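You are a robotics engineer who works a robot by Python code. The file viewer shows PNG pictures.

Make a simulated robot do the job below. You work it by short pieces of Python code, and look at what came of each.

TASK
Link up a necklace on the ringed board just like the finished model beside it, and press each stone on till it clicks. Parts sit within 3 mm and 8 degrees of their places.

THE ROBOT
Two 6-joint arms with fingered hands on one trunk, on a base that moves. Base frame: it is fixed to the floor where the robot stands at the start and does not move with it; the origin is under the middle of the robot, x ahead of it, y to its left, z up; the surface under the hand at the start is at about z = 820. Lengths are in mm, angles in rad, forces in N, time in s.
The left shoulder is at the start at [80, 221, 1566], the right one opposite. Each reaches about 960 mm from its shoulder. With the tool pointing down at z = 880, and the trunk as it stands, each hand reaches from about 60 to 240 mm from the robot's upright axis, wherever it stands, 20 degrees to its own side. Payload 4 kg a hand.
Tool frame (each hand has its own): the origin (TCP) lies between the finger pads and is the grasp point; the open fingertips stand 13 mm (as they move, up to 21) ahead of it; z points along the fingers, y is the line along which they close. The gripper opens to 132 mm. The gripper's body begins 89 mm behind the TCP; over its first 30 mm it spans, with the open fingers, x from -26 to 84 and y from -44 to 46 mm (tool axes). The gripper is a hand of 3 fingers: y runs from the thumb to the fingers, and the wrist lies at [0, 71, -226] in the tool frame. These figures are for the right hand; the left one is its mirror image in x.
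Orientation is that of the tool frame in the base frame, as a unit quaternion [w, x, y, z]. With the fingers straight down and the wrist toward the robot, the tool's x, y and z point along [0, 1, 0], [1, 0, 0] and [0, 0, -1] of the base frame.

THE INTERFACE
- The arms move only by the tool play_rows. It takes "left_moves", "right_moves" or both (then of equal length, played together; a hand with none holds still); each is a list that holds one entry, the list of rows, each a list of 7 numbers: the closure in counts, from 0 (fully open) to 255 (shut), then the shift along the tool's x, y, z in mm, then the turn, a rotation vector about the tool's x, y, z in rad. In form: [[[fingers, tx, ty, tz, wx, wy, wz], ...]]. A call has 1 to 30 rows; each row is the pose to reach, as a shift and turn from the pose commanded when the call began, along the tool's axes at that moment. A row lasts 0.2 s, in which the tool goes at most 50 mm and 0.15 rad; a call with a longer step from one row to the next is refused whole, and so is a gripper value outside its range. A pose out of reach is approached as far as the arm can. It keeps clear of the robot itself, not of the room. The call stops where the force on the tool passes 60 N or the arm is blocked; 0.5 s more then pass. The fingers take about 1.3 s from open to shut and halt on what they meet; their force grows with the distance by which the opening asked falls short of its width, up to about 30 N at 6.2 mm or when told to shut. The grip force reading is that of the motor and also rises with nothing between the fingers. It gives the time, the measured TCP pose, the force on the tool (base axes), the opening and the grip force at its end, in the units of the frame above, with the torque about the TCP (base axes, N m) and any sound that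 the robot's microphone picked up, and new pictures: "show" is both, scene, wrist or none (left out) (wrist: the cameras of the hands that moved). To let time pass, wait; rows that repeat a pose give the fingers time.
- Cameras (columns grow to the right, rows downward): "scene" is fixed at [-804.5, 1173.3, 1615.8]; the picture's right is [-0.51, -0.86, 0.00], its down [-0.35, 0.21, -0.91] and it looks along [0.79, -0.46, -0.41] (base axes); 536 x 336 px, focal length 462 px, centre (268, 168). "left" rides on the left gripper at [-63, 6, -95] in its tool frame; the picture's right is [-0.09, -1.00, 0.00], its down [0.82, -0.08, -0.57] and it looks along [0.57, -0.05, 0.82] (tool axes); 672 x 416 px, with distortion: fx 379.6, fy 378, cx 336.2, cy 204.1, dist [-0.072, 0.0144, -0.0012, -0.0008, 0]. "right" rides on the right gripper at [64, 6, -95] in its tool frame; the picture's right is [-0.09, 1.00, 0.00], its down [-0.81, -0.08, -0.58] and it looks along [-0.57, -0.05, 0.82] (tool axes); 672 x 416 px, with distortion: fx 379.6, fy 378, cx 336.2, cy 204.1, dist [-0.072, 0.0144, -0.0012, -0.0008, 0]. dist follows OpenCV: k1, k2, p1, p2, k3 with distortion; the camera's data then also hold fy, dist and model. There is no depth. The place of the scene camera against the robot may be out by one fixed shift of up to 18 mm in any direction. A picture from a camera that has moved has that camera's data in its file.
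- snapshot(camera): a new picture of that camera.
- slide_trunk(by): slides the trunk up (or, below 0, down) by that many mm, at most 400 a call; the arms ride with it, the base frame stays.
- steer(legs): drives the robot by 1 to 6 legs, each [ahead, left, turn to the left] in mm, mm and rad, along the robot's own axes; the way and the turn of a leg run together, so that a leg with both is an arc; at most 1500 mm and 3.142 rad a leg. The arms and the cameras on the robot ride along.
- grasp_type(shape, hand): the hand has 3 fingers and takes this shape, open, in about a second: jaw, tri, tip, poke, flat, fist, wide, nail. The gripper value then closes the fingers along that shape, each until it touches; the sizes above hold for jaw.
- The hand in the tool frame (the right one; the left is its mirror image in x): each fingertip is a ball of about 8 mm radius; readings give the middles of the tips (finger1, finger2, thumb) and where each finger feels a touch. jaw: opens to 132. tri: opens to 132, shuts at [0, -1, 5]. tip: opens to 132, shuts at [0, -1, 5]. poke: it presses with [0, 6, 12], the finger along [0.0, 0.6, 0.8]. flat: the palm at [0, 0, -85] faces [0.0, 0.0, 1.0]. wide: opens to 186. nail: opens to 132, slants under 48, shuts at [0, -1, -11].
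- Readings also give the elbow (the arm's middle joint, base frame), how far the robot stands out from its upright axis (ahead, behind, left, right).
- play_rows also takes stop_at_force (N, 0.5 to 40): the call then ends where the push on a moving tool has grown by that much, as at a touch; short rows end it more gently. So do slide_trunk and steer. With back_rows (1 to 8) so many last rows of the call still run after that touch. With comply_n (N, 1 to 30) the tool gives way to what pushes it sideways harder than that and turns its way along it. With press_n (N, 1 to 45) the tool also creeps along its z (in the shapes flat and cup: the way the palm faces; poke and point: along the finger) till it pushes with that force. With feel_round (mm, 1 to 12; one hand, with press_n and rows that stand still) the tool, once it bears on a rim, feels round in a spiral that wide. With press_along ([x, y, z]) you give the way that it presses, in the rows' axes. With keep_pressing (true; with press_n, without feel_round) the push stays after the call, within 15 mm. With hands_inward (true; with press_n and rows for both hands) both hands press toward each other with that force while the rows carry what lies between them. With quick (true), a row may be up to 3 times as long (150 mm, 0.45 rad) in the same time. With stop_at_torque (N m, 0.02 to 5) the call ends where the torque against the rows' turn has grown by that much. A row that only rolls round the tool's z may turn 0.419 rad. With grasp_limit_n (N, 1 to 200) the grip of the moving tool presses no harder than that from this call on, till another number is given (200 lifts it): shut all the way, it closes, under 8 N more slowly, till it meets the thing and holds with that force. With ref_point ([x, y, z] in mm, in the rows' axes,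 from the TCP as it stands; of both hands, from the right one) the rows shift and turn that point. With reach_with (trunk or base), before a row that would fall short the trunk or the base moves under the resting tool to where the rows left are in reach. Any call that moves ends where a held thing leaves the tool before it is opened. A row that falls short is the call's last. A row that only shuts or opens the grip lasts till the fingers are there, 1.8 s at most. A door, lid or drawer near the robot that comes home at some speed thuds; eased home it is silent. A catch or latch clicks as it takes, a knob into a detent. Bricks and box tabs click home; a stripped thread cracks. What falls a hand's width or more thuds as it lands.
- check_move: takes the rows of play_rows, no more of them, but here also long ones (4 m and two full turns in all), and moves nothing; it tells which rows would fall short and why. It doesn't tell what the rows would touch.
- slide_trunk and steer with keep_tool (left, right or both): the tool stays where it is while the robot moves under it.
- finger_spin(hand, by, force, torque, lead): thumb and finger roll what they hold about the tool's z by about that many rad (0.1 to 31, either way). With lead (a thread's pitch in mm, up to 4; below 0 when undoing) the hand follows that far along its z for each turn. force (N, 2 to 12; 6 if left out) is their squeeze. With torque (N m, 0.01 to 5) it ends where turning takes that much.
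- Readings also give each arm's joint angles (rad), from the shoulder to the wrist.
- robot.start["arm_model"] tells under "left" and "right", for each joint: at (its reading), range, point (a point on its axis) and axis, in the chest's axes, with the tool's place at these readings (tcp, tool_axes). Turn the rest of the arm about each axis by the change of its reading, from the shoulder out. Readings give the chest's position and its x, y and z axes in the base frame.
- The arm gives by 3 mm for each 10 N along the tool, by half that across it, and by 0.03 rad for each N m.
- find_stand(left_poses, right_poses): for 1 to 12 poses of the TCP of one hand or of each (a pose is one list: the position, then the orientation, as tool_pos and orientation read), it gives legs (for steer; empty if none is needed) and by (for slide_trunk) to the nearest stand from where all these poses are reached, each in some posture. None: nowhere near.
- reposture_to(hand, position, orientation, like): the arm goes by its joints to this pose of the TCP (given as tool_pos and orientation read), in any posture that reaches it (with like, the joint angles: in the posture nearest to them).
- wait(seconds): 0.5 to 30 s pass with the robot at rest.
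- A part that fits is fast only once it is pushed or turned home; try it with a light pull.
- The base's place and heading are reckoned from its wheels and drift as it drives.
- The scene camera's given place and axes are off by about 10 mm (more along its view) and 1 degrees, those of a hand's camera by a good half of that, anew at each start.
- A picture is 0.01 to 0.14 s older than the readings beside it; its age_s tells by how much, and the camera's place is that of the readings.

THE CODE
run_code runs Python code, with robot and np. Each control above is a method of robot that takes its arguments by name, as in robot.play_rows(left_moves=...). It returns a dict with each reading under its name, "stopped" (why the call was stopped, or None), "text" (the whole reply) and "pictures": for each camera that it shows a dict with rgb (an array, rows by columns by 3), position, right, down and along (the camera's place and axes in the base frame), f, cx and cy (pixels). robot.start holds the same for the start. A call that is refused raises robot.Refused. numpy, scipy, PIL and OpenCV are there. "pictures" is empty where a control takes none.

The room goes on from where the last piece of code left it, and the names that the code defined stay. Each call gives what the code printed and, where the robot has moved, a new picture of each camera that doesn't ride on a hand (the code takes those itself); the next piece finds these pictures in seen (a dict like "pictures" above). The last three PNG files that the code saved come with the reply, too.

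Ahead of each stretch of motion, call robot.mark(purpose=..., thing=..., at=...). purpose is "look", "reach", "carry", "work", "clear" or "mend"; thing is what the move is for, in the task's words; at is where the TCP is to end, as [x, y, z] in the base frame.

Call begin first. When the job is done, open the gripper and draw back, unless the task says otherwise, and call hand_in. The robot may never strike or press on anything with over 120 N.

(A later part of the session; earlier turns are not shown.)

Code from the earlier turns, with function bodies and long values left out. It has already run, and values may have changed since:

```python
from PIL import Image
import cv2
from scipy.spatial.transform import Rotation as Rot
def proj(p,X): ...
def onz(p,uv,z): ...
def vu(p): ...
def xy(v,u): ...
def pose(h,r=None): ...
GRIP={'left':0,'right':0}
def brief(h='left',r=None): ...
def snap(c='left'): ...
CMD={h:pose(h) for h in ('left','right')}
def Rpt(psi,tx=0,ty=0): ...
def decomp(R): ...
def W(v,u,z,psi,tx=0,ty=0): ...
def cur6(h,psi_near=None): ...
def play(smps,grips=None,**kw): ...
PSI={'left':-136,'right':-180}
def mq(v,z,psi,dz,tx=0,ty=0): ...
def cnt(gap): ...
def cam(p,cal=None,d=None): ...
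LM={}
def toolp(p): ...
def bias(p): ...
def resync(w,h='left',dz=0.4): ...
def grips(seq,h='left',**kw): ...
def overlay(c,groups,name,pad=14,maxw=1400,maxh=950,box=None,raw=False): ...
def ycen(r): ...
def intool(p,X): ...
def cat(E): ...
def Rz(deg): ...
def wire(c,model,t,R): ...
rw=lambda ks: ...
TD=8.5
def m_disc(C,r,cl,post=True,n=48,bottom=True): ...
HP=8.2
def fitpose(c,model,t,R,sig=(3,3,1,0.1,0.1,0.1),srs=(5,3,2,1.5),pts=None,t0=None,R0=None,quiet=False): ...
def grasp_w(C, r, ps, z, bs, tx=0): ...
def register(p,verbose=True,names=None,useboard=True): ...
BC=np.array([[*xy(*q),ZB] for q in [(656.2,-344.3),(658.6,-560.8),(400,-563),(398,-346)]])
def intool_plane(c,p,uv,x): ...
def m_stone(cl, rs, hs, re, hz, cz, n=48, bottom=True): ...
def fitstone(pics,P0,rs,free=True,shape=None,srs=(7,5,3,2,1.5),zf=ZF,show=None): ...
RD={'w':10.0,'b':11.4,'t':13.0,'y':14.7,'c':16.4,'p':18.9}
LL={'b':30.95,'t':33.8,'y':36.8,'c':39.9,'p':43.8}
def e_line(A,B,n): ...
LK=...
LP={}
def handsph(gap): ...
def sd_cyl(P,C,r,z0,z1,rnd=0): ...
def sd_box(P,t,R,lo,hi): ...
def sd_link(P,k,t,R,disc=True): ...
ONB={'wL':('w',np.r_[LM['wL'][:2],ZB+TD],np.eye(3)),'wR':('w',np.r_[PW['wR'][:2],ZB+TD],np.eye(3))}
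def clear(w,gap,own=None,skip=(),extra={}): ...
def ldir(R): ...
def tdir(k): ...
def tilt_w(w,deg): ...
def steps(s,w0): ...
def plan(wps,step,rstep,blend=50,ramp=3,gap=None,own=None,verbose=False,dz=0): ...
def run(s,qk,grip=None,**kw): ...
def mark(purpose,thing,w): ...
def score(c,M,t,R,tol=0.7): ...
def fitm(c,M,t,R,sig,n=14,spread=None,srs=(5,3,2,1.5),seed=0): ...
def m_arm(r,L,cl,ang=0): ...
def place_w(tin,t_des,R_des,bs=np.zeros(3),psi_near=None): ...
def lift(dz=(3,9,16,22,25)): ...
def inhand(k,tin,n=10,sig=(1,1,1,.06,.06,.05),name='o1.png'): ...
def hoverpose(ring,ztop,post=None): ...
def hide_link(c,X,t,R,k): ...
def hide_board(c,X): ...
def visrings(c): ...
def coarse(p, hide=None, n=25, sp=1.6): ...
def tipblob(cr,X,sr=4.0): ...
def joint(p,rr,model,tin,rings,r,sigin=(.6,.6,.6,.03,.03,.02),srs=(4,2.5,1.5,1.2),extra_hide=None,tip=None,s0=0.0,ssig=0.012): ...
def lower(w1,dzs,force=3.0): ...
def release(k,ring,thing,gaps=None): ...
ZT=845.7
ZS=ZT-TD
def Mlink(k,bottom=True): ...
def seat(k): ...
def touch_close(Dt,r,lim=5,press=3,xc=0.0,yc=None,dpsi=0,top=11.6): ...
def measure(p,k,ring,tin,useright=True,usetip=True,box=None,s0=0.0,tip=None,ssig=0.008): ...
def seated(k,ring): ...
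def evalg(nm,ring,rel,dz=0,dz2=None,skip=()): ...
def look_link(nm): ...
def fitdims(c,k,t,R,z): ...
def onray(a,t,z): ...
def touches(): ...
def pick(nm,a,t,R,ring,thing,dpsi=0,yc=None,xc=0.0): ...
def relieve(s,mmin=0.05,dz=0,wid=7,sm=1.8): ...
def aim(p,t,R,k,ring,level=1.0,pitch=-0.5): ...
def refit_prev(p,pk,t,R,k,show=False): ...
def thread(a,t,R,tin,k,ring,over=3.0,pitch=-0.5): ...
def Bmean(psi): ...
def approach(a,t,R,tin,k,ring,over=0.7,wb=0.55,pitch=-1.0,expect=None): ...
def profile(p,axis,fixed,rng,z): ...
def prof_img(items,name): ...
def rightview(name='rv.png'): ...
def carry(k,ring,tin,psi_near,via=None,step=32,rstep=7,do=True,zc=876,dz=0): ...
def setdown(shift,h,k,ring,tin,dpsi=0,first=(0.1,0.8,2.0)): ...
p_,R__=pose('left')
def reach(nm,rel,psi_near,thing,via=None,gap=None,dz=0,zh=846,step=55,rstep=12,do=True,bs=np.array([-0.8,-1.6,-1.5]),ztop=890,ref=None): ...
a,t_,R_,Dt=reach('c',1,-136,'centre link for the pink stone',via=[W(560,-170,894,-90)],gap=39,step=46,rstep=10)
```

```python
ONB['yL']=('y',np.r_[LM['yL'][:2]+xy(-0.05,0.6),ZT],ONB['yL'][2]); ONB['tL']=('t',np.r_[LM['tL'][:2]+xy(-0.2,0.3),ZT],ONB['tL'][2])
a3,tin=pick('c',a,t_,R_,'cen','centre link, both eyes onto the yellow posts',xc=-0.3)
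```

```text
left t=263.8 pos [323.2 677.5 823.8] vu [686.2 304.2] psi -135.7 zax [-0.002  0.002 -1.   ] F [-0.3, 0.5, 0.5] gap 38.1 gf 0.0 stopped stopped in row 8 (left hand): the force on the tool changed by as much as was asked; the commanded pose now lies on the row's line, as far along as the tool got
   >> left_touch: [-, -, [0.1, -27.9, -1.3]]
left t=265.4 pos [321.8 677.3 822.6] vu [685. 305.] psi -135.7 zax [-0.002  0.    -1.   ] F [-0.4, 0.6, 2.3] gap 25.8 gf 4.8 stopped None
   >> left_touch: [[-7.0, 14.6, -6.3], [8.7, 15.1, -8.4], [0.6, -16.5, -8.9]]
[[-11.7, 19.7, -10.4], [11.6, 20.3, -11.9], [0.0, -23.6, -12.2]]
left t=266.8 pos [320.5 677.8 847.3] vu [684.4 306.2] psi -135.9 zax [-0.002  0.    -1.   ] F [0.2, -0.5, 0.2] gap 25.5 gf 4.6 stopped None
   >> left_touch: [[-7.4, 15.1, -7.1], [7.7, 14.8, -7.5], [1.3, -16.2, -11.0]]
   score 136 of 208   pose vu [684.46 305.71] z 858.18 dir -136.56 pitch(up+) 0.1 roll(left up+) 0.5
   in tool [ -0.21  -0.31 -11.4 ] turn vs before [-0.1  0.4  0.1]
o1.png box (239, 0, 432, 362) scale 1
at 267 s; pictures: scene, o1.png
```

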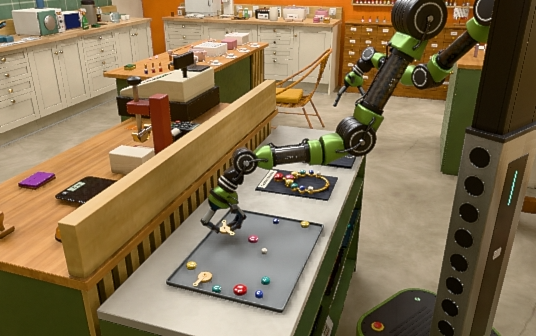

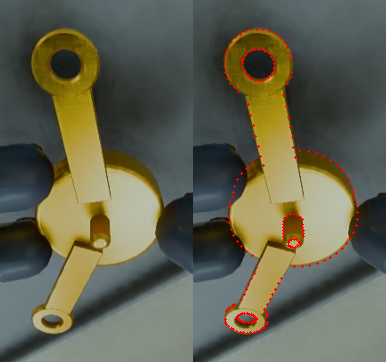

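```python
def loadclear(s,k,tin):
    a=np.linspace(0,2*np.pi,12,endpoint=False); U=np.stack([np.cos(a),np.sin(a),0*a],1); P=[U*RD[k]+[0,0,-TD]]
    for an in ((74.5,-74.5) if k=='c' else (0,)): P.append(U*6.6+Rot.from_euler('z',an,degrees=True).apply([LL[k],0,0]))
    P=np.vstack(P); out=[]
    for w in s:
        R=Rpt(*w[3:]); X=w[:3]+(tin[0]+P@tin[1].T)@R.T; S=handsph(2*RD[k]-7); H=w[:3]+S[:,:3]@R.T-np.outer(S[:,3],[0,0,1]); X=np.vstack([X,H]); V=np.array([vu(x) for x in X])
        top=np.where((V[:,1]<-55)&(V[:,1]>-300)&(V[:,0]<690),864,np.where(V[:,1]>100,842.5,np.where(V[:,1]<-350,ZT+HP,838))); out.append((X[:,2]-top)[:len(P) if w[2]<862 else None].min() if not (V[0,1]<-350 and w[2]<862) else (X[12:len(P),2]-ZT-HP).min())
    return np.round(out,0)
wh=place_w(tin,np.r_[LM['cen'][:2],ZT+HP+6.5],Rz(0.4),psi_near=1); wh[:3]-=Bmean(wh[3])+np.r_[xy(-0.6,1.2),-0.5]; print(wh.round(1),vu(wh),mq(vu(wh),wh[2],wh[3],0,wh[4],wh[5]),[mq(vu(wh),z,wh[3],0)[0].round(2) for z in (860,870,880)])
B=wh.copy(); B[2]=868; B[:2]+=xy(0,2)
s,m,qk=plan([W(680,270,876,-132),W(650,-80,892,-80),W(520,-380,884,-15),B,wh],step=35,rstep=7,blend=40,ramp=4,gap=26,verbose=True); print(loadclear(s,'c',tin))
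```

```text
[ 6.592e+02 -3.610e+01  8.502e+02  1.200e+00  2.000e-01 -6.000e-01] [ 477.14016662 -456.26889654] (np.float64(0.1443103792215532), np.float64(0.9133988873511996)) [np.float64(0.17), np.float64(0.2), np.float64(0.17)]
   tilt up to 28 deg
[688. 302.] [ 850. -136.    0.    0.] [ 1.06  0.34  0.    1.19 -0.23 -0.86 -2.77] 0.23
[686. 293.] [ 857. -135.    0.    0.] [ 1.05  0.31  0.    1.25 -0.25 -0.89 -2.74] 0.26
[682. 274.] [ 870. -132.    1.    0.] [ 1.01  0.27  0.    1.34 -0.3  -0.95 -2.66] 0.34
[678. 243.] [ 877. -128.    1.    1.] [ 0.95  0.22  0.    1.43 -0.39 -1.02 -2.51] 0.49
[675. 209.] [ 879. -123.    2.    2.] [ 0.87  0.18  0.    1.48 -0.49 -1.09 -2.33] 0.57
[672. 175.] [ 880. -118.    3.    3.] [ 0.78  0.15  0.    1.53 -0.57 -1.17 -2.16] 0.59
[669. 141.] [ 882. -113.    3.    4.] [ 0.7   0.12  0.    1.56 -0.64 -1.25 -2.  ] 0.61
[666. 107.] [ 883. -108.    4.    6.] [ 0.62  0.1   0.    1.59 -0.69 -1.33 -1.84] 0.62
[663.  73.] [ 885. -103.    3.    9.] [ 0.53  0.09  0.    1.61 -0.72 -1.42 -1.69] 0.59
[660.  39.] [887. -98.   2.  11.] [ 0.45  0.08  0.    1.62 -0.73 -1.5  -1.54] 0.5
[657.   5.] [888. -93.   0.  14.] [ 0.38  0.08  0.    1.63 -0.73 -1.58 -1.39] 0.42
[654. -29.] [890. -88.  -2.  16.] [ 0.3   0.08  0.    1.63 -0.71 -1.66 -1.25] 0.35
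[650. -63.] [891. -82.  -6.  18.] [ 0.24  0.08  0.    1.63 -0.67 -1.72 -1.1 ] 0.28
[642. -96.] [891. -76. -10.  18.] [ 0.18  0.08  0.    1.64 -0.61 -1.79 -0.94] 0.22
[ 629. -128.] [891. -70. -15.  18.] [ 0.12  0.08  0.    1.66 -0.53 -1.84 -0.77] 0.16
[ 616. -159.] [890. -63. -19.  16.] [ 0.07  0.07  0.    1.66 -0.43 -1.89 -0.6 ] 0.12
[ 602. -190.] [889. -56. -23.  13.] [ 0.02  0.07  0.    1.67 -0.32 -1.91 -0.43] 0.09
[ 589. -222.] [888. -49. -26.   8.] [-0.02  0.08  0.    1.66 -0.2  -1.93 -0.27] 0.08
[ 575. -253.] [887. -43. -28.   3.] [-0.07  0.1   0.    1.64 -0.08 -1.94 -0.11] 0.07
[ 561. -284.] [887. -36. -28.  -2.] [-0.1   0.13  0.    1.6   0.05 -1.95  0.05] 0.06
[ 548. -316.] [886. -29. -25.  -7.] [-0.14  0.17  0.    1.55  0.17 -1.95  0.21] 0.06
[ 534. -347.] [885. -22. -21. -10.] [-0.19  0.23  0.    1.47  0.28 -1.95  0.38] 0.06
[ 520. -378.] [883. -15. -15. -11.] [-0.23  0.3   0.    1.36  0.39 -1.94  0.55] 0.07
[ 504. -408.] [878.  -9. -10. -10.] [-0.27  0.38  0.    1.23  0.48 -1.9   0.71] 0.11
[ 488. -435.] [872.  -3.  -5.  -8.] [-0.32  0.46  0.    1.07  0.54 -1.84  0.85] 0.16
[ 478. -453.] [863.   1.  -2.  -5.] [-0.35  0.55  0.    0.9   0.58 -1.78  0.93] 0.22
[ 477. -456.] [852.   1.  -1.  -2.] [-0.35  0.62  0.    0.73  0.57 -1.75  0.92] 0.19
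[ 477. -456.] [850.   1.   0.  -1.] [-0.36  0.67  0.    0.64  0.57 -1.73  0.91] 0.14
  audit: n 28 min margin 0.06 at 21 max joint step 0.17
   rows 28 margin 0.06 max step 34 mm 0.142 rad
   least clearance ('ByR', 11.9) at row 27
   over the model z>= 886.0
[10. 17. 30. 37. 38. 39. 40. 42. 47. 48. 49. 31. 24. 24. 23. 21. 20. 17.
 16. 15. 17. 33. 26. 23. 18. 10.  9.  8.]
at 267 s; pictures: none, as the robot has not moved
```

```python
run(s,qk); a4,tin=inhand('c',tin,name=None); t_,R_,tin=measure(a4,'c','cen',tin)
Image.fromarray(cv2.resize(a4['rgb'],None,fx=2,fy=2,interpolation=cv2.INTER_CUBIC)).save('full.png')
```

```text
left t=272.0 pos [637.7  56.9 884. ] vu [ 521.3 -371.7] psi -14.9 zax [ 0.335 -0.053 -0.941] F [-0.5, 0.2, -0.1] gap 11.8 gf 0.0 stopped stopped in row 25 (left hand): the held thing left the tool; the commanded pose is now the measured one
   score 14 of 206   pose vu [ 519.16 -367.06] z 894.00 dir -15.41 pitch(up+) 16.8 roll(left up+) -10.2
   in tool [ -0.1    0.89 -11.52] turn vs before [-0.  -0.4 -0.3]
   coarse score 96 of 126 d [-1.54  2.7   0.6 ] ['yL', 'tL', 'bL', 'wL', 'clasp']
   tip blob [2.57 0.31] strength -1 predicted [319.66 332.42]
   not used
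   joint: inliers [(15, 18), (112, 129), (0, 8), (24, 28)] tip res [] d [-0.01  0.04 -0.02] din [-0.06  0.04 -0.09] [-0.3 -0.1  0.1] scale -0.0042
   pose vu [ 519.65 -364.84] z 895.16 dir -15.35 pitch(up+) 17.1 roll(left up+) -10.3
   disc bottom - ring [44.58 87.68] over seat 49.98 bias [0.23 4.41] -0.41
   eye - post yL [53.87 83.44] eye underside over tip 37.61
   eye - post yR [29.69 90.63] eye underside over tip 51.11
o1.png box (236, 0, 528, 347) scale 2
o2.png box (266, 296, 350, 360) scale 6
at 272 s; pictures: scene, o1.png, o2.png, full.png
```

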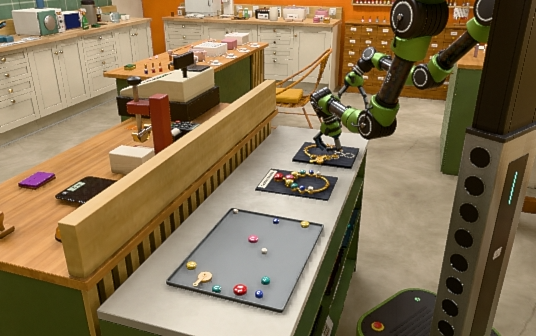

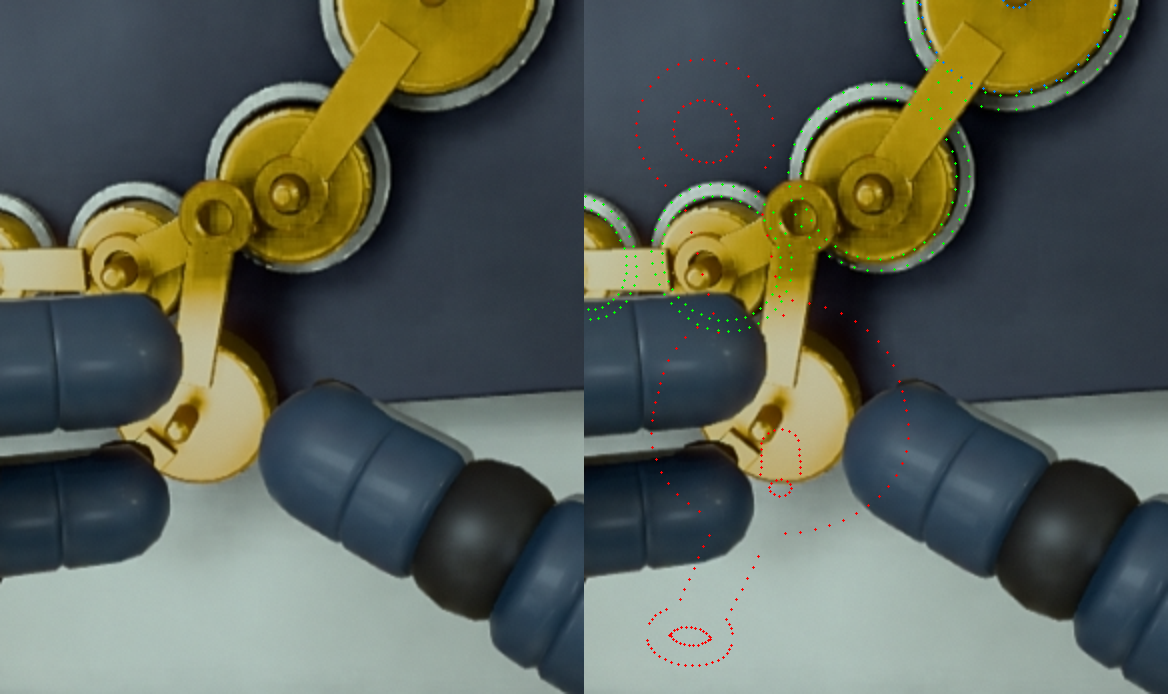

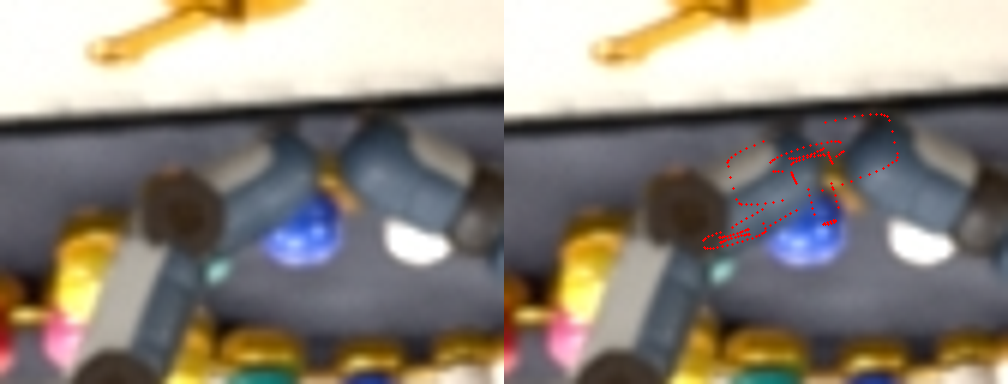

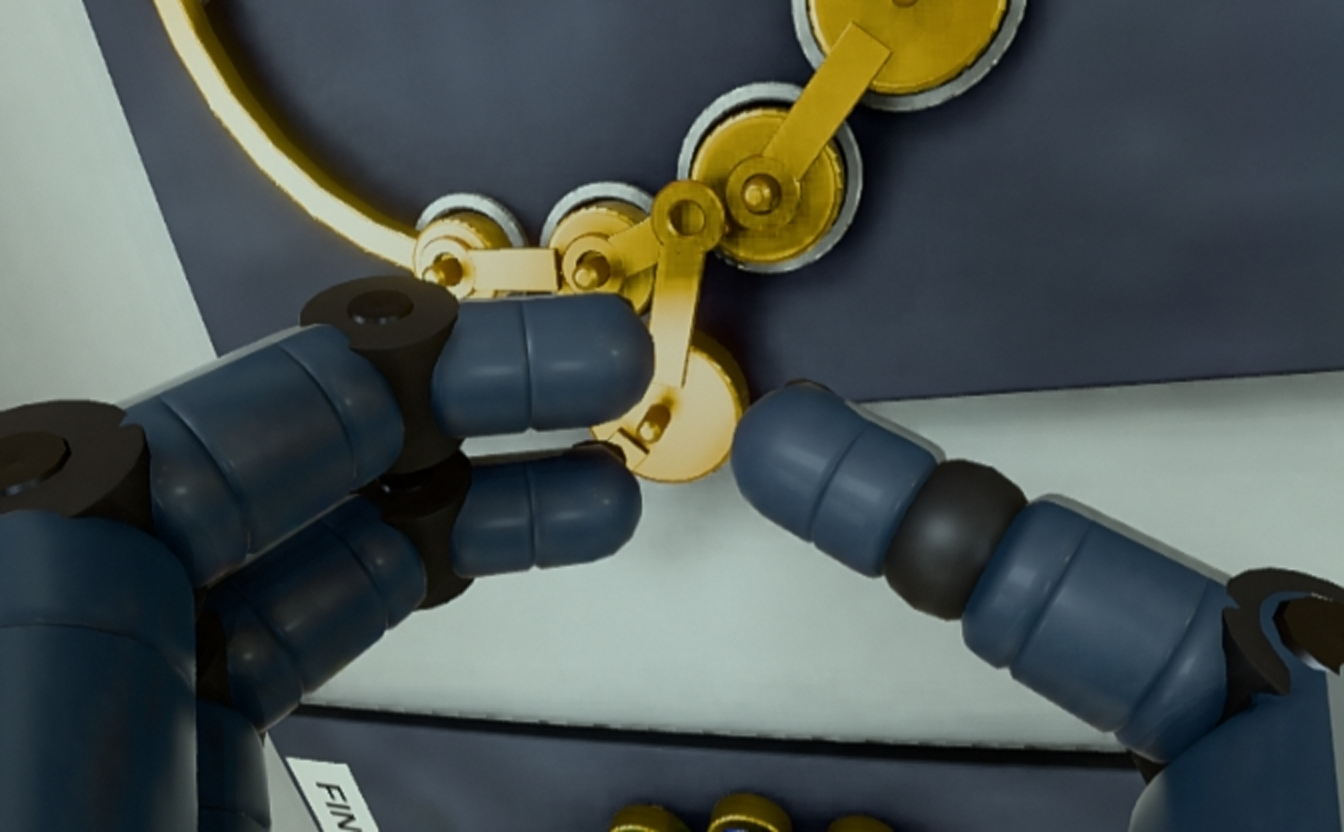

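```python
rr=rightview(); coarse(a4,None,n=16); c=cam(a4); M=Mlink('c')
tipL=np.array([651,430])/2.-.25; print([vu(x).round(1) for x in BC], vu(onz(c,tipL,ZT+HP)[0]), vu(onz(c,np.array([688,215])/2.,ZT+2)[0]))
C0=onz(c,tipL,ZT+HP)[0]-[0,0,HP]; E0=onz(c,np.array([688,215])/2.,ZT+2)[0]; d=vu(E0-C0); d0=np.degrees(np.arctan2(d[1],d[0]))+74.5
t_,R_=fitm(c,M,C0,Rz(d0),sig=(2,2,2,.1,.1,.08),n=30); tp,tR=toolp(a4)
t_,R_,_=joint(a4,rr,M,(intool(a4,t_),tR.T@R_),['tL','bL','wL','yL'],16.4,sigin=(.6,.6,.6,.04,.04,.02),srs=(2,1.5,1.2),extra_hide=lambda c,X,t,R:hide_link(c,X,t,R,'c')|hide_board(c,X))
overlay(cam(a4),[wire(cam(a4),M,t_,R_),np.array([BC[j]+(BC[(j+1)%4]-BC[j])*f for j in range(4) for f in np.linspace(0,1,80)])],'o1.png',box=(240,60,440,270),raw=True)
overlay(cam(rr),[wire(cam(rr),M,t_,R_)],'o2.png',box=(250,255,350,320),raw=True)
```

```text
wL tip res px [0.08 4.  ] if seated [ 1.7 11.2] strength 58
wR tip res px [-0.44  0.16] if seated [0.3 0.4] strength 88
bR tip res px [ 0.66 -0.4 ] if seated [ 0.1 -0.7] strength 84
tR tip res px [-0.16 -0.22] if seated [ 0.1 -1. ] strength 90
bL tip res px [2.12 0.89] if seated [-2.4  3.3] strength 52
tL tip res px [ 0.21 -0.23] if seated [-0.5 -0.2] strength 84
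yR tip res px [-0.05  3.72] if seated [0.4 5.7] strength 133
yL tip res px [-1.16 -0.48] if seated [ 1.2 -0.6] strength 53
   coarse score 92 of 129 d [-1.83  2.48  1.37] ['yL', 'tL', 'bL', 'wL', 'clasp']
[array([ 657.4, -344.3]), array([ 659.9, -562.2]), array([ 406.2, -563.9]), array([ 403.5, -344.2])] [ 537.67471469 -349.00340336] [ 525.5267247  -386.74786667]
   score 97 of 210   pose vu [ 537.99 -349.35] z 846.87 dir -34.28 pitch(up+) 0.1 roll(left up+) -3.4
   joint: inliers [(105, 112), (126, 140), (0, 8), (142, 162)] tip res [] d [ 0.24  0.34 -0.52] din [-0.19  0.09 -0.2 ] [-0.9 -0.8  0.2] scale -0.0009
   pose vu [ 538.32 -349.44] z 846.71 dir -34.51 pitch(up+) 1.2 roll(left up+) -3.9
o1.png box (240, 60, 440, 270) scale 3
o2.png box (250, 255, 350, 320) scale 7
at 272 s; pictures: rv.png, o1.png, o2.png
```

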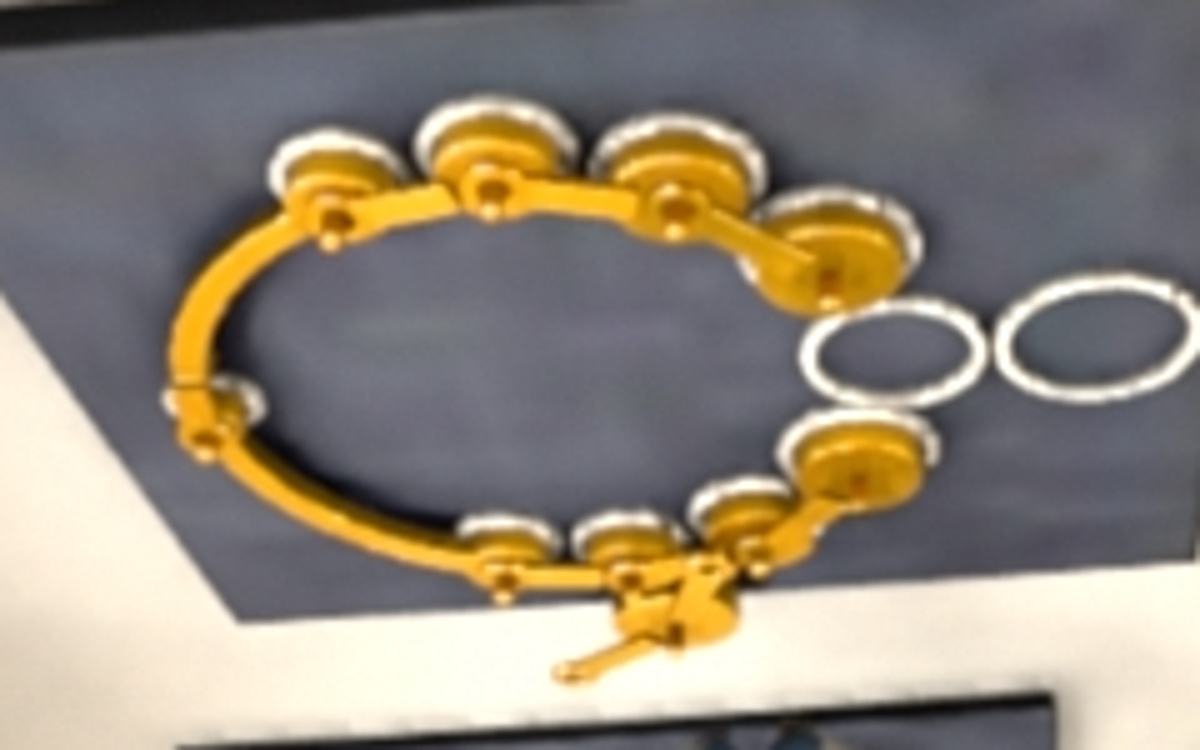

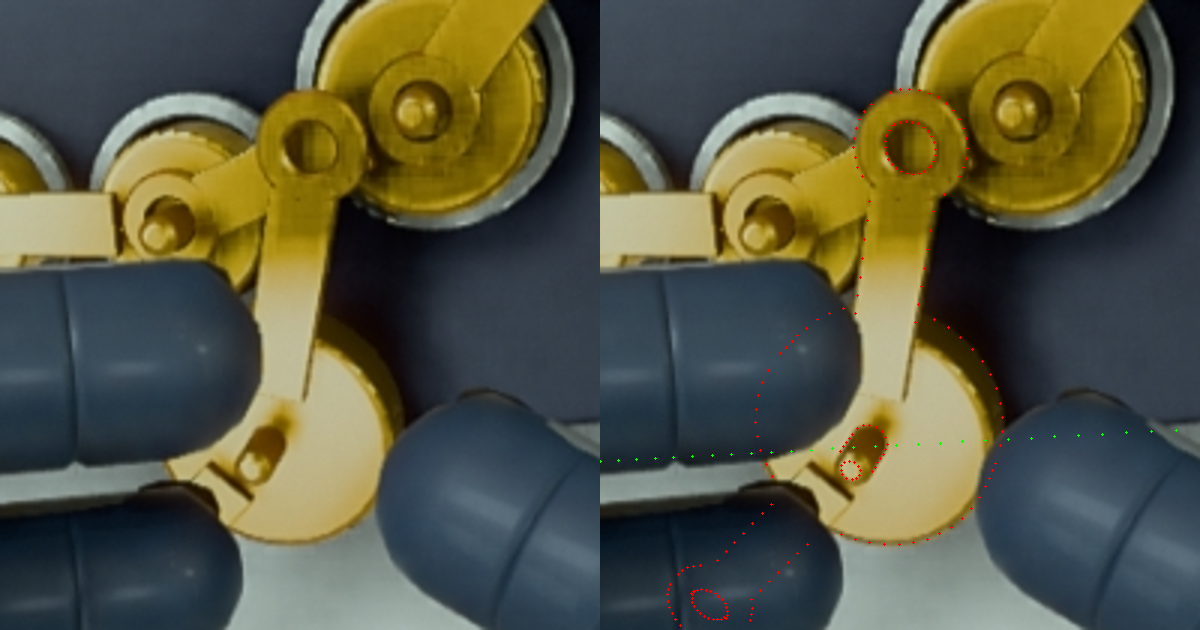

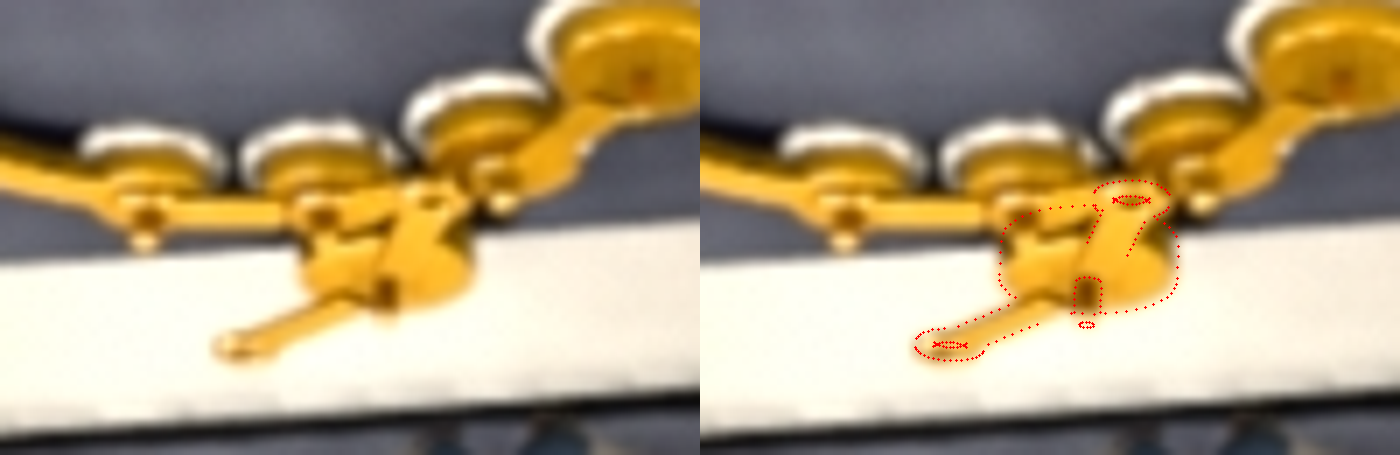

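```python
LP['c']=(t_,R_); p_,R__=pose('left'); CMD['left']=(p_,R__); print(cur6('left',PSI['left']),PSI['left']); PSI['left']=-15.
for rel in (195,200,205,210):
    ps=ldir(R_)+rel-360; w=grasp_w(t_,16.4,ps,ZS-2.7,np.zeros(3)); t2,R2=seat('cen'); w2=grasp_w(t2,16.4,0.4+rel-360,ZT-10.5,np.zeros(3))
    print(rel,round(ps),np.round(mq(vu(w),w[2],ps,0),2),clear(w,39,own='c'),clear(w,27,own='c')[:1],'| place',np.round(mq(vu(w2),w2[2],w2[3],0),2),clear(w2,36,skip=('c',))[:2])
ps=ldir(R_)+203-360; wg=grasp_w(t_,16.4,ps,860,Bmean(ps)); over=wg.copy(); over[2]=884; over[3]+=25
s,m,qk=plan([over,wg],step=30,rstep=13,blend=20,ramp=3,gap=39,own='c',verbose=True)
print([round((w[2]+(handsph(39)[:,:3]@Rpt(*w[3:]).T)[:,2]-handsph(39)[:,3]).min()) for w in s])
```

```text
[637.7         56.9        884.         -16.54754034 -16.61194796
 -10.78374854] 1.1769675953422314
195 -200 [ 0.52 -2.46] [('BwL', 5.4), ('BbL', 7.0), ('c', 12.9)] [('c', 7.0)] | place [ 0.31 -1.58] [('ByL', 12.5), ('ByR', 14.0)]
200 -195 [ 0.51 -2.35] [('BwL', 7.9), ('BbL', 9.7), ('c', 11.9)] [('c', 5.9)] | place [ 0.29 -1.5 ] [('ByL', 10.0), ('ByR', 11.8)]
205 -190 [ 0.51 -2.25] [('c', 10.6), ('BwL', 10.7), ('BtL', 11.9)] [('c', 4.8)] | place [ 0.27 -1.43] [('ByL', 7.6), ('ByR', 9.6)]
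210 -185 [ 0.5  -2.15] [('c', 8.9), ('BtL', 9.7), ('BwL', 13.5)] [('c', 3.5)] | place [ 0.25 -1.35] [('ByL', 5.1), ('ByR', 7.4)]
   tilt up to 16 deg
[ 521. -372.] [884. -18. -16. -11.] [-0.22  0.28  0.    1.38  0.36 -1.95  0.5 ] 0.06
[ 522. -371.] [884. -24. -19. -12.] [-0.21  0.27  0.    1.4   0.32 -1.95  0.37] 0.06
[ 524. -369.] [884. -36. -22. -11.] [-0.21  0.25  0.    1.42  0.24 -1.95  0.14] 0.05
[ 525. -367.] [884. -49. -25.  -9.] [-0.21  0.25  0.    1.43  0.13 -1.95 -0.09] 0.06
[ 527. -365.] [884. -61. -26.  -5.] [-0.23  0.25  0.    1.44  0.   -1.94 -0.3 ] 0.07
[ 529. -363.] [884. -74. -25.  -0.] [-0.25  0.25  0.    1.43 -0.13 -1.92 -0.51] 0.09
[ 530. -361.] [884. -87. -22.   4.] [-0.27  0.26  0.    1.42 -0.26 -1.89 -0.7 ] 0.11
[ 532. -359.] [884. -99. -18.   7.] [-0.3   0.27  0.    1.41 -0.38 -1.85 -0.89] 0.16
[ 534. -358.] [ 884. -111.  -13.    8.] [-0.33  0.27  0.    1.4  -0.49 -1.79 -1.07] 0.22
[ 535. -356.] [ 884. -123.   -8.    9.] [-0.35  0.27  0.    1.4  -0.58 -1.72 -1.25] 0.29
[ 537. -354.] [ 884. -135.   -4.    8.] [-0.37  0.25  0.    1.41 -0.65 -1.63 -1.42] 0.38
[ 538. -352.] [ 884. -148.   -1.    6.] [-0.38  0.23  0.    1.44 -0.68 -1.52 -1.6 ] 0.49
[ 540. -350.] [ 884. -160.    1.    5.] [-0.38  0.2   0.    1.47 -0.68 -1.4  -1.79] 0.56
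[ 541. -349.] [ 878. -173.    2.    3.] [-0.37  0.18  0.    1.48 -0.64 -1.27 -1.98] 0.57
[ 541. -349.] [ 868. -184.    1.    1.] [-0.35  0.16  0.    1.47 -0.56 -1.15 -2.18] 0.56
[ 541. -349.] [ 862. -190.    1.    0.] [-0.33  0.16  0.    1.46 -0.5  -1.1  -2.3 ] 0.56
[ 541. -349.] [ 861. -192.    0.    0.] [-0.33  0.17  0.    1.45 -0.49 -1.1  -2.33] 0.55
  audit: n 17 min margin 0.05 at 2 max joint step 0.23
   rows 17 margin 0.05 max step 10 mm 0.223 rad
   least clearance ('c', 20.1) at row 16
   over the model z>= None
[880, 878, 877, 875, 875, 875, 877, 879, 882, 885, 887, 886, 885, 880, 870, 865, 864]
at 272 s; pictures: none, as the robot has not moved
```

```python
mark('mend','centre link, fallen on the ring board',np.r_[wg[:2],835])
gs=np.interp(np.arange(len(s)),[0,4],[cnt(16),cnt(39)]); run(s,qk,grip=gs,grasp_limit_n=20)
a=snap('left'); coarse(a,lambda c,X,p_:hide_link(c,X,t_,R_,'c'),n=14); c=cam(a); t_,R_=fitm(c,M,t_,R_,sig=(1.5,1.5,1,.05,.05,.04),n=20); Dt=intool(a,t_); print(Dt,bias(a),'rel',decomp(toolp(a)[1])[0]-ldir(R_))
overlay(c,[wire(c,M,t_,R_),rw(['bL','tL','wL'])],'o1.png',box=(100,0,572,400))
```

```text
left t=276.7 pos [636.4  91.  859.6] vu [ 542.5 -344.9] psi -191.8 zax [-0.     0.007 -1.   ] F [-0.2, -0.9, 0.2] gap 38.2 gf 0.1 stopped None
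   coarse score 352 of 449 d [-1.78  0.79 -0.13] ['pend', 'cen', 'yL', 'tL', 'bL', 'wL', 'yR', 'tR', 'bR', 'wR', 'clasp']
   score 158 of 211   pose vu [ 538.87 -349.37] z 846.28 dir -35.30 pitch(up+) 1.9 roll(left up+) -4.2
[ 4.73567354  0.57744644 13.30426185] (array([-3.1247532 ,  2.71174338, -1.08773989]), array([-0.32499803,  0.21955679, -0.36859667])) rel -156.54183926454877
o1.png box (100, 0, 572, 400) scale 2
at 277 s; pictures: scene, o1.png
```

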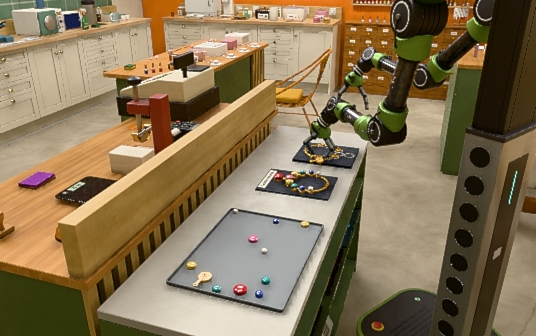

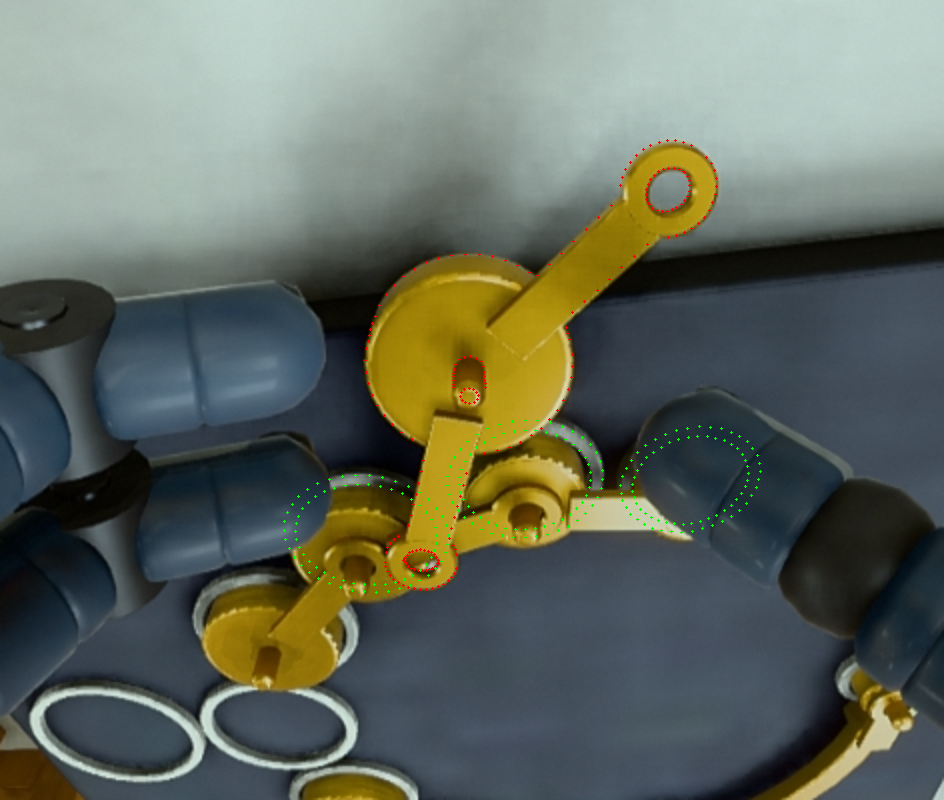

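```python
tp,tR=toolp(a); rel=-157.0; Rin=Rpt(rel).T@Rz(0); Rt=R_@Rin.T; pos=t_-Rt@[-0.3,ycen(16.4)-1.0,-11.6]
ps,tx,ty=decomp(Rt); ps+=360*np.round((PSI['left']-ps)/360); bs=bias(a)[0]; w1=np.r_[pos-bs,ps,tx,ty]; w0=cur6('left',PSI['left']); print(w0.round(1),w1.round(1),clear(np.r_[pos,w1[3:]],38.5,own='c'))
D=w0[2]-w1[2]; dd=np.r_[D*0.3,D-5,D-2.2,D-0.6+1.0*np.arange(5)]; s=np.array([w1]*len(dd)); s[0]=w0+(w1-w0)*0.8; s[:,2]=w0[2]-dd
zb=pose('left')[0][2]-CMD['left'][0][2]; play({'left':s},stop_at_force=3.0); PSI['left']=ps; resync(w1,dz=-zb-0.3); brief(); keep=CMD['left']
r_=grips([GRIP['left']]+[255]*4,grasp_limit_n=8,press_n=3); brief(); print(r_['left_fingertips']); CMD['left']=(keep[0]+[0,0,-1.2],keep[1])
a3,tin=inhand('c',(np.array([-0.3,0,-11.4]),Rin),n=20,sig=(1.5,1.5,1,.06,.06,.06))
```

```text
[ 637.9   86.9  860.7 -191.5    0.     0. ] [ 6.409e+02  8.180e+01  8.358e+02 -1.924e+02  1.000e-01  4.600e+00] [('BwL', 8.9), ('c', 10.4), ('BbL', 10.9)]
left t=279.1 pos [640.1  86.8 835.3] vu [ 542.6 -350.5] psi -192.3 zax [ 0.036 -0.068 -0.997] F [-0.2, -0.3, 0.7] gap 38.4 gf 0.0 stopped stopped in row 7 (left hand): the force on the tool changed by as much as was asked; the commanded pose now lies on the row's line, as far along as the tool got
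   >> left_touch: [-, -, [-4.8, -27.7, -1.5]]
left t=281.1 pos [639.   85.  834.4] vu [ 540.6 -351.2] psi -192.3 zax [ 0.036 -0.068 -0.997] F [-0.2, 0.8, 2.8] gap 26.5 gf 8.2 stopped None
   >> left_touch: [[-7.3, 15.7, -7.5], [7.5, 16.2, -7.4], [-1.2, -16.9, -9.2]]
[[-12.3, 20.7, -11.5], [12.1, 20.7, -11.6], [-0.5, -22.6, -12.8]]
   score 126 of 207   pose vu [ 540.28 -349.63] z 846.32 dir -34.86 pitch(up+) 2.7 roll(left up+) -3.8
   in tool [ -0.58   0.45 -11.96] turn vs before [ 1.   0.2 -0.4]
o1.png box (241, 52, 530, 365) scale 1
at 281 s; pictures: scene, o1.png
```

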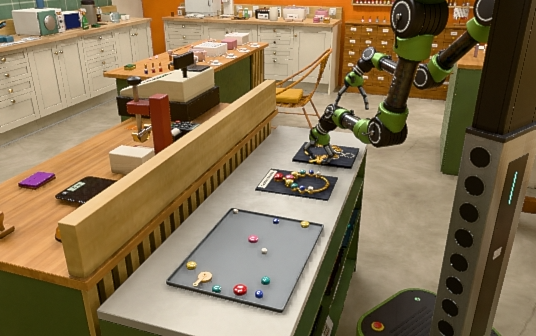

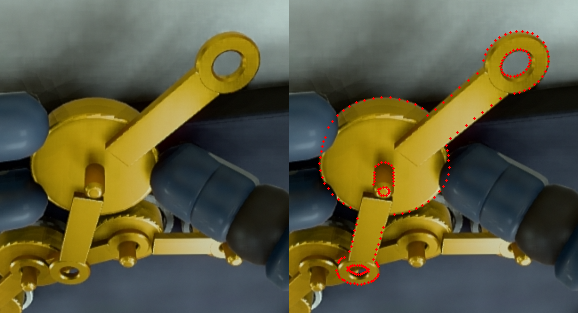

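```python
LP.pop('c'); mark('carry','centre link, both eyes onto the yellow posts',np.r_[LM['cen'][:2],836])
bs=np.r_[xy(-0.8,3.0),-0.9]; wh=place_w(tin,np.r_[LM['cen'][:2],ZT+HP+5.0],Rz(0.4),psi_near=-157,bs=bs); w0=cur6('left',PSI['left'])
A=w0.copy(); A[2]=862; A[4:]=wh[4:]; B=wh.copy(); B[2]=862
s,m,qk=plan([A,B,wh],step=14,rstep=4,blend=7,ramp=3,gap=26); print(loadclear(s,'c',tin),s[:,2].round())
run(s,qk); a4,tin=inhand('c',tin,name=None); t_,R_,tin=measure(a4,'c','cen',tin)
Image.fromarray(cv2.resize(a4['rgb'],None,fx=2,fy=2,interpolation=cv2.INTER_CUBIC)).save('full.png')
```

```text
rows 15 margin 0.30 max step 13 mm 0.066 rad
   least clearance ('BbL', 7.2) at row 0
   over the model z>= None
[-9. -1. 12. 11. 11. 11. 11. 11. 11. 11. 11. 11. 14.  7.  6.] [836. 843. 855. 862. 862. 862. 862. 862. 862. 862. 862. 862. 856. 849.
 848.]
left t=284.6 pos [660.  -34.  846.3] vu [ 479.1 -455.2] psi -157.5 zax [-0.016 -0.006 -1.   ] F [-0.1, 0.7, -0.9] gap 26.4 gf 7.9 stopped None
   >> left_touch: [[-6.6, 16.0, -7.4], [6.3, 16.4, -7.1], [-0.1, -15.1, -11.0]]
   score 112 of 207   pose vu [ 478.6  -455.68] z 858.20 dir 0.32 pitch(up+) -0.4 roll(left up+) 1.2
   in tool [ -0.65   0.56 -12.15] turn vs before [-0.2 -0.8 -0.4]
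   coarse score 208 of 297 d [-0.58  1.4  -1.13] ['pend', 'cen', 'yL', 'tL', 'yR', 'tR', 'bR', 'wR', 'clasp']
   tip blob [347.78 262.16] strength 68 predicted [348.26 262.68]
   joint: inliers [(122, 149), (230, 284), (18, 18), (105, 150)] tip res [0.24 0.08] d [ 0.08  0.03 -0.15] din [ 0.02 -0.02  0.01] [-0.1 -0.   0. ] scale 0.0034
   pose vu [ 478.74 -455.16] z 857.05 dir 0.12 pitch(up+) -0.5 roll(left up+) 1.1
   disc bottom - ring [ 1.64 -0.3 ] over seat 11.36 bias [0.96 2.8 ] -2.67
   eye - post yL [ 1.92 -1.37] eye underside over tip 3.80
   eye - post yR [1.62 0.16] eye underside over tip 2.32
o1.png box (239, 1, 536, 349) scale 2
o2.png box (294, 224, 378, 288) scale 6
at 285 s; pictures: scene, o1.png, o2.png, full.png
```

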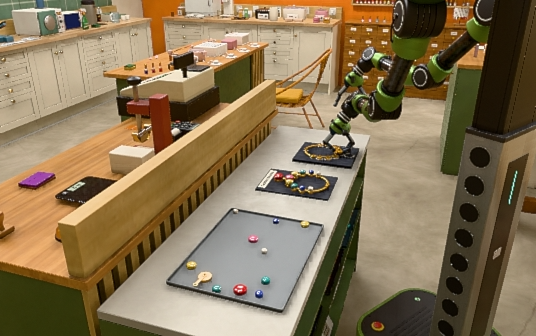

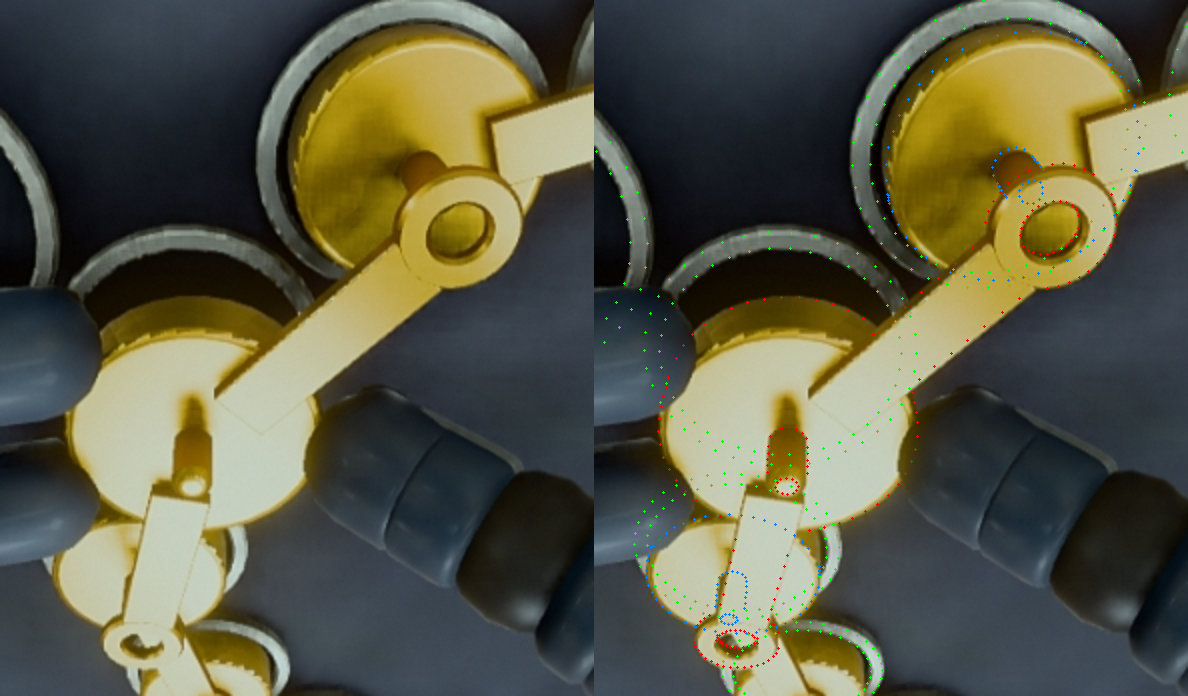

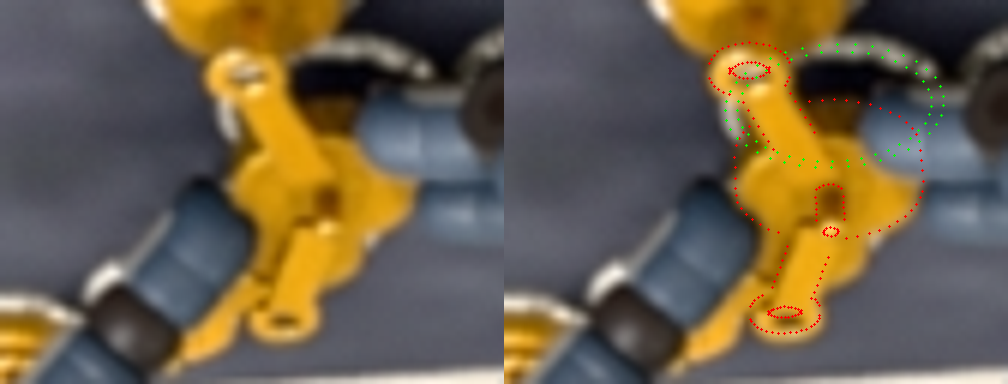

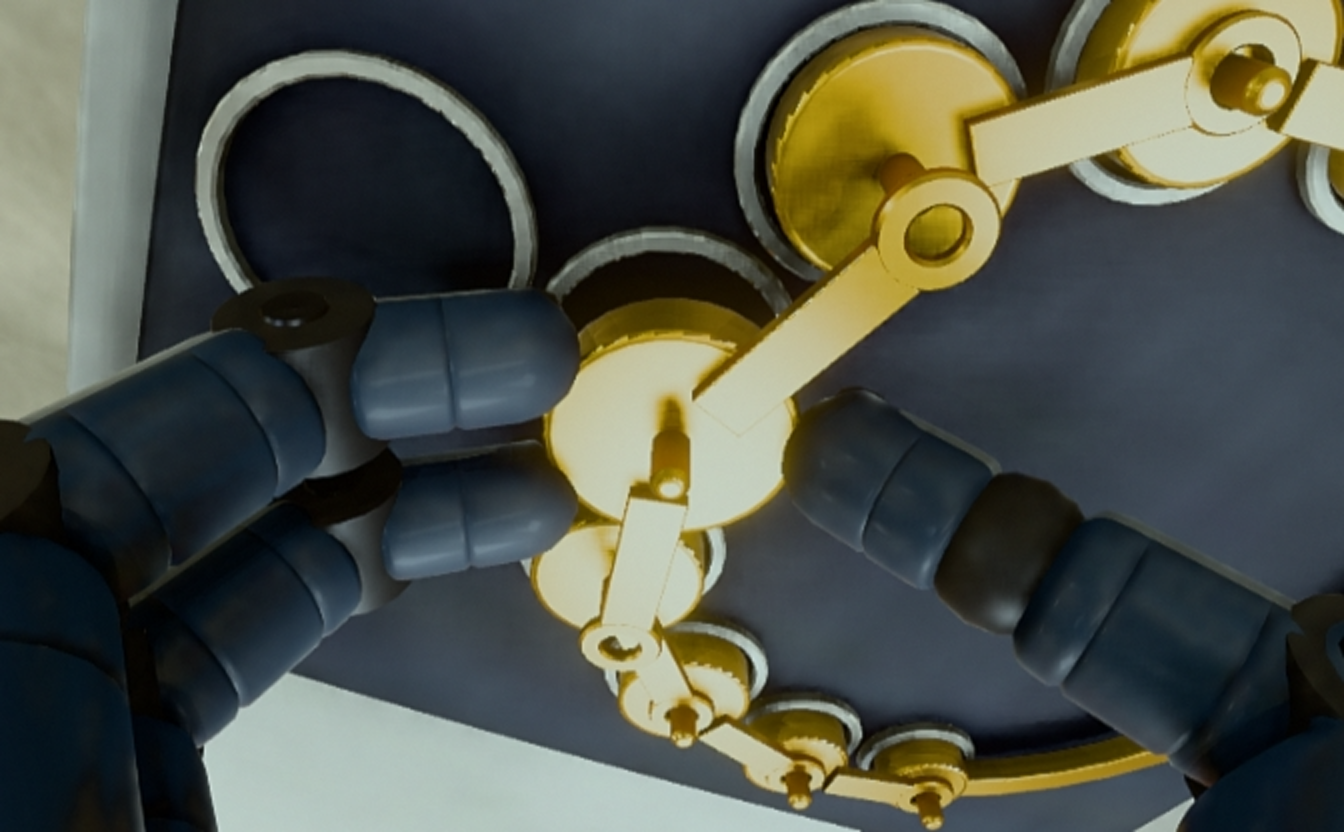

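```python
def fit_disc(p,pk,hide,zs=0.25,sc=1.0):
    c=cam(p); kk,P,Rp=ONB[pk]; C0=np.r_[LM[pk][:2],ZT]
    def M(cl):
        X,T=cat(m_disc([0,0],RD[kk],cl/sc,bottom=False)); X=X*sc; g=~hide(c,X+C0); return X[g],T[g]
    out=[]
    for dx in (-.8,0,.8):
        for dy in (-.8,0,.8):
            t1=fitpose(c,M,C0+[dx,dy,0],np.eye(3),sig=(1,1,zs,.001,.001,.001),srs=(2,1.5,1.2),quiet=True,t0=C0)[0]; out.append((score(c,M,t1,np.eye(3),0.5),t1))
    out.sort(key=lambda x:-x[0]); print('  ',pk,[(round(s_),vu(t1-C0).round(2).tolist(),round(t1[2]-ZT,2)) for s_,t1 in out[:4]],len(M(c['position']-C0)[0]))
    return out[0][1],wire(c,M,out[0][1],np.eye(3))
hide=lambda c,X:hide_link(c,X,t_,R_,'c')
PL,wl=fit_disc(a4,'yL',hide); PR,wr=fit_disc(a4,'yR',hide)
im1=overlay(cam(a4),[wl],None,box=(370,0,520,150),maxw=750); im2=overlay(cam(a4),[wr],None,box=(255,250,380,345),maxw=750)
Image.fromarray(np.hstack([im1,np.vstack([im2,np.zeros((im1.shape[0]-im2.shape[0],im2.shape[1],3),np.uint8)])])).save('m.png')
rr=snap('right'); register(rr,useboard=False,verbose=False)
for P in (PL,PR): print(proj(cam(rr),P+[0,0,HP]))
```

```text
yL [(24, [0.45, 0.41], np.float64(-0.04)), (21, [0.83, 0.03], np.float64(-0.02)), (16, [0.49, -0.41], np.float64(0.01)), (16, [-0.83, 0.34], np.float64(0.07))] 50
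   yR [(17, [-0.07, 0.15], np.float64(-0.01)), (17, [-0.08, 0.12], np.float64(-0.03)), (17, [-0.09, 0.09], np.float64(-0.03)), (16, [-0.04, 0.23], np.float64(-0.03))] 41
[341.49312137 272.29129416]
[336.00757019 232.58182408]
at 285 s; pictures: m.png
```

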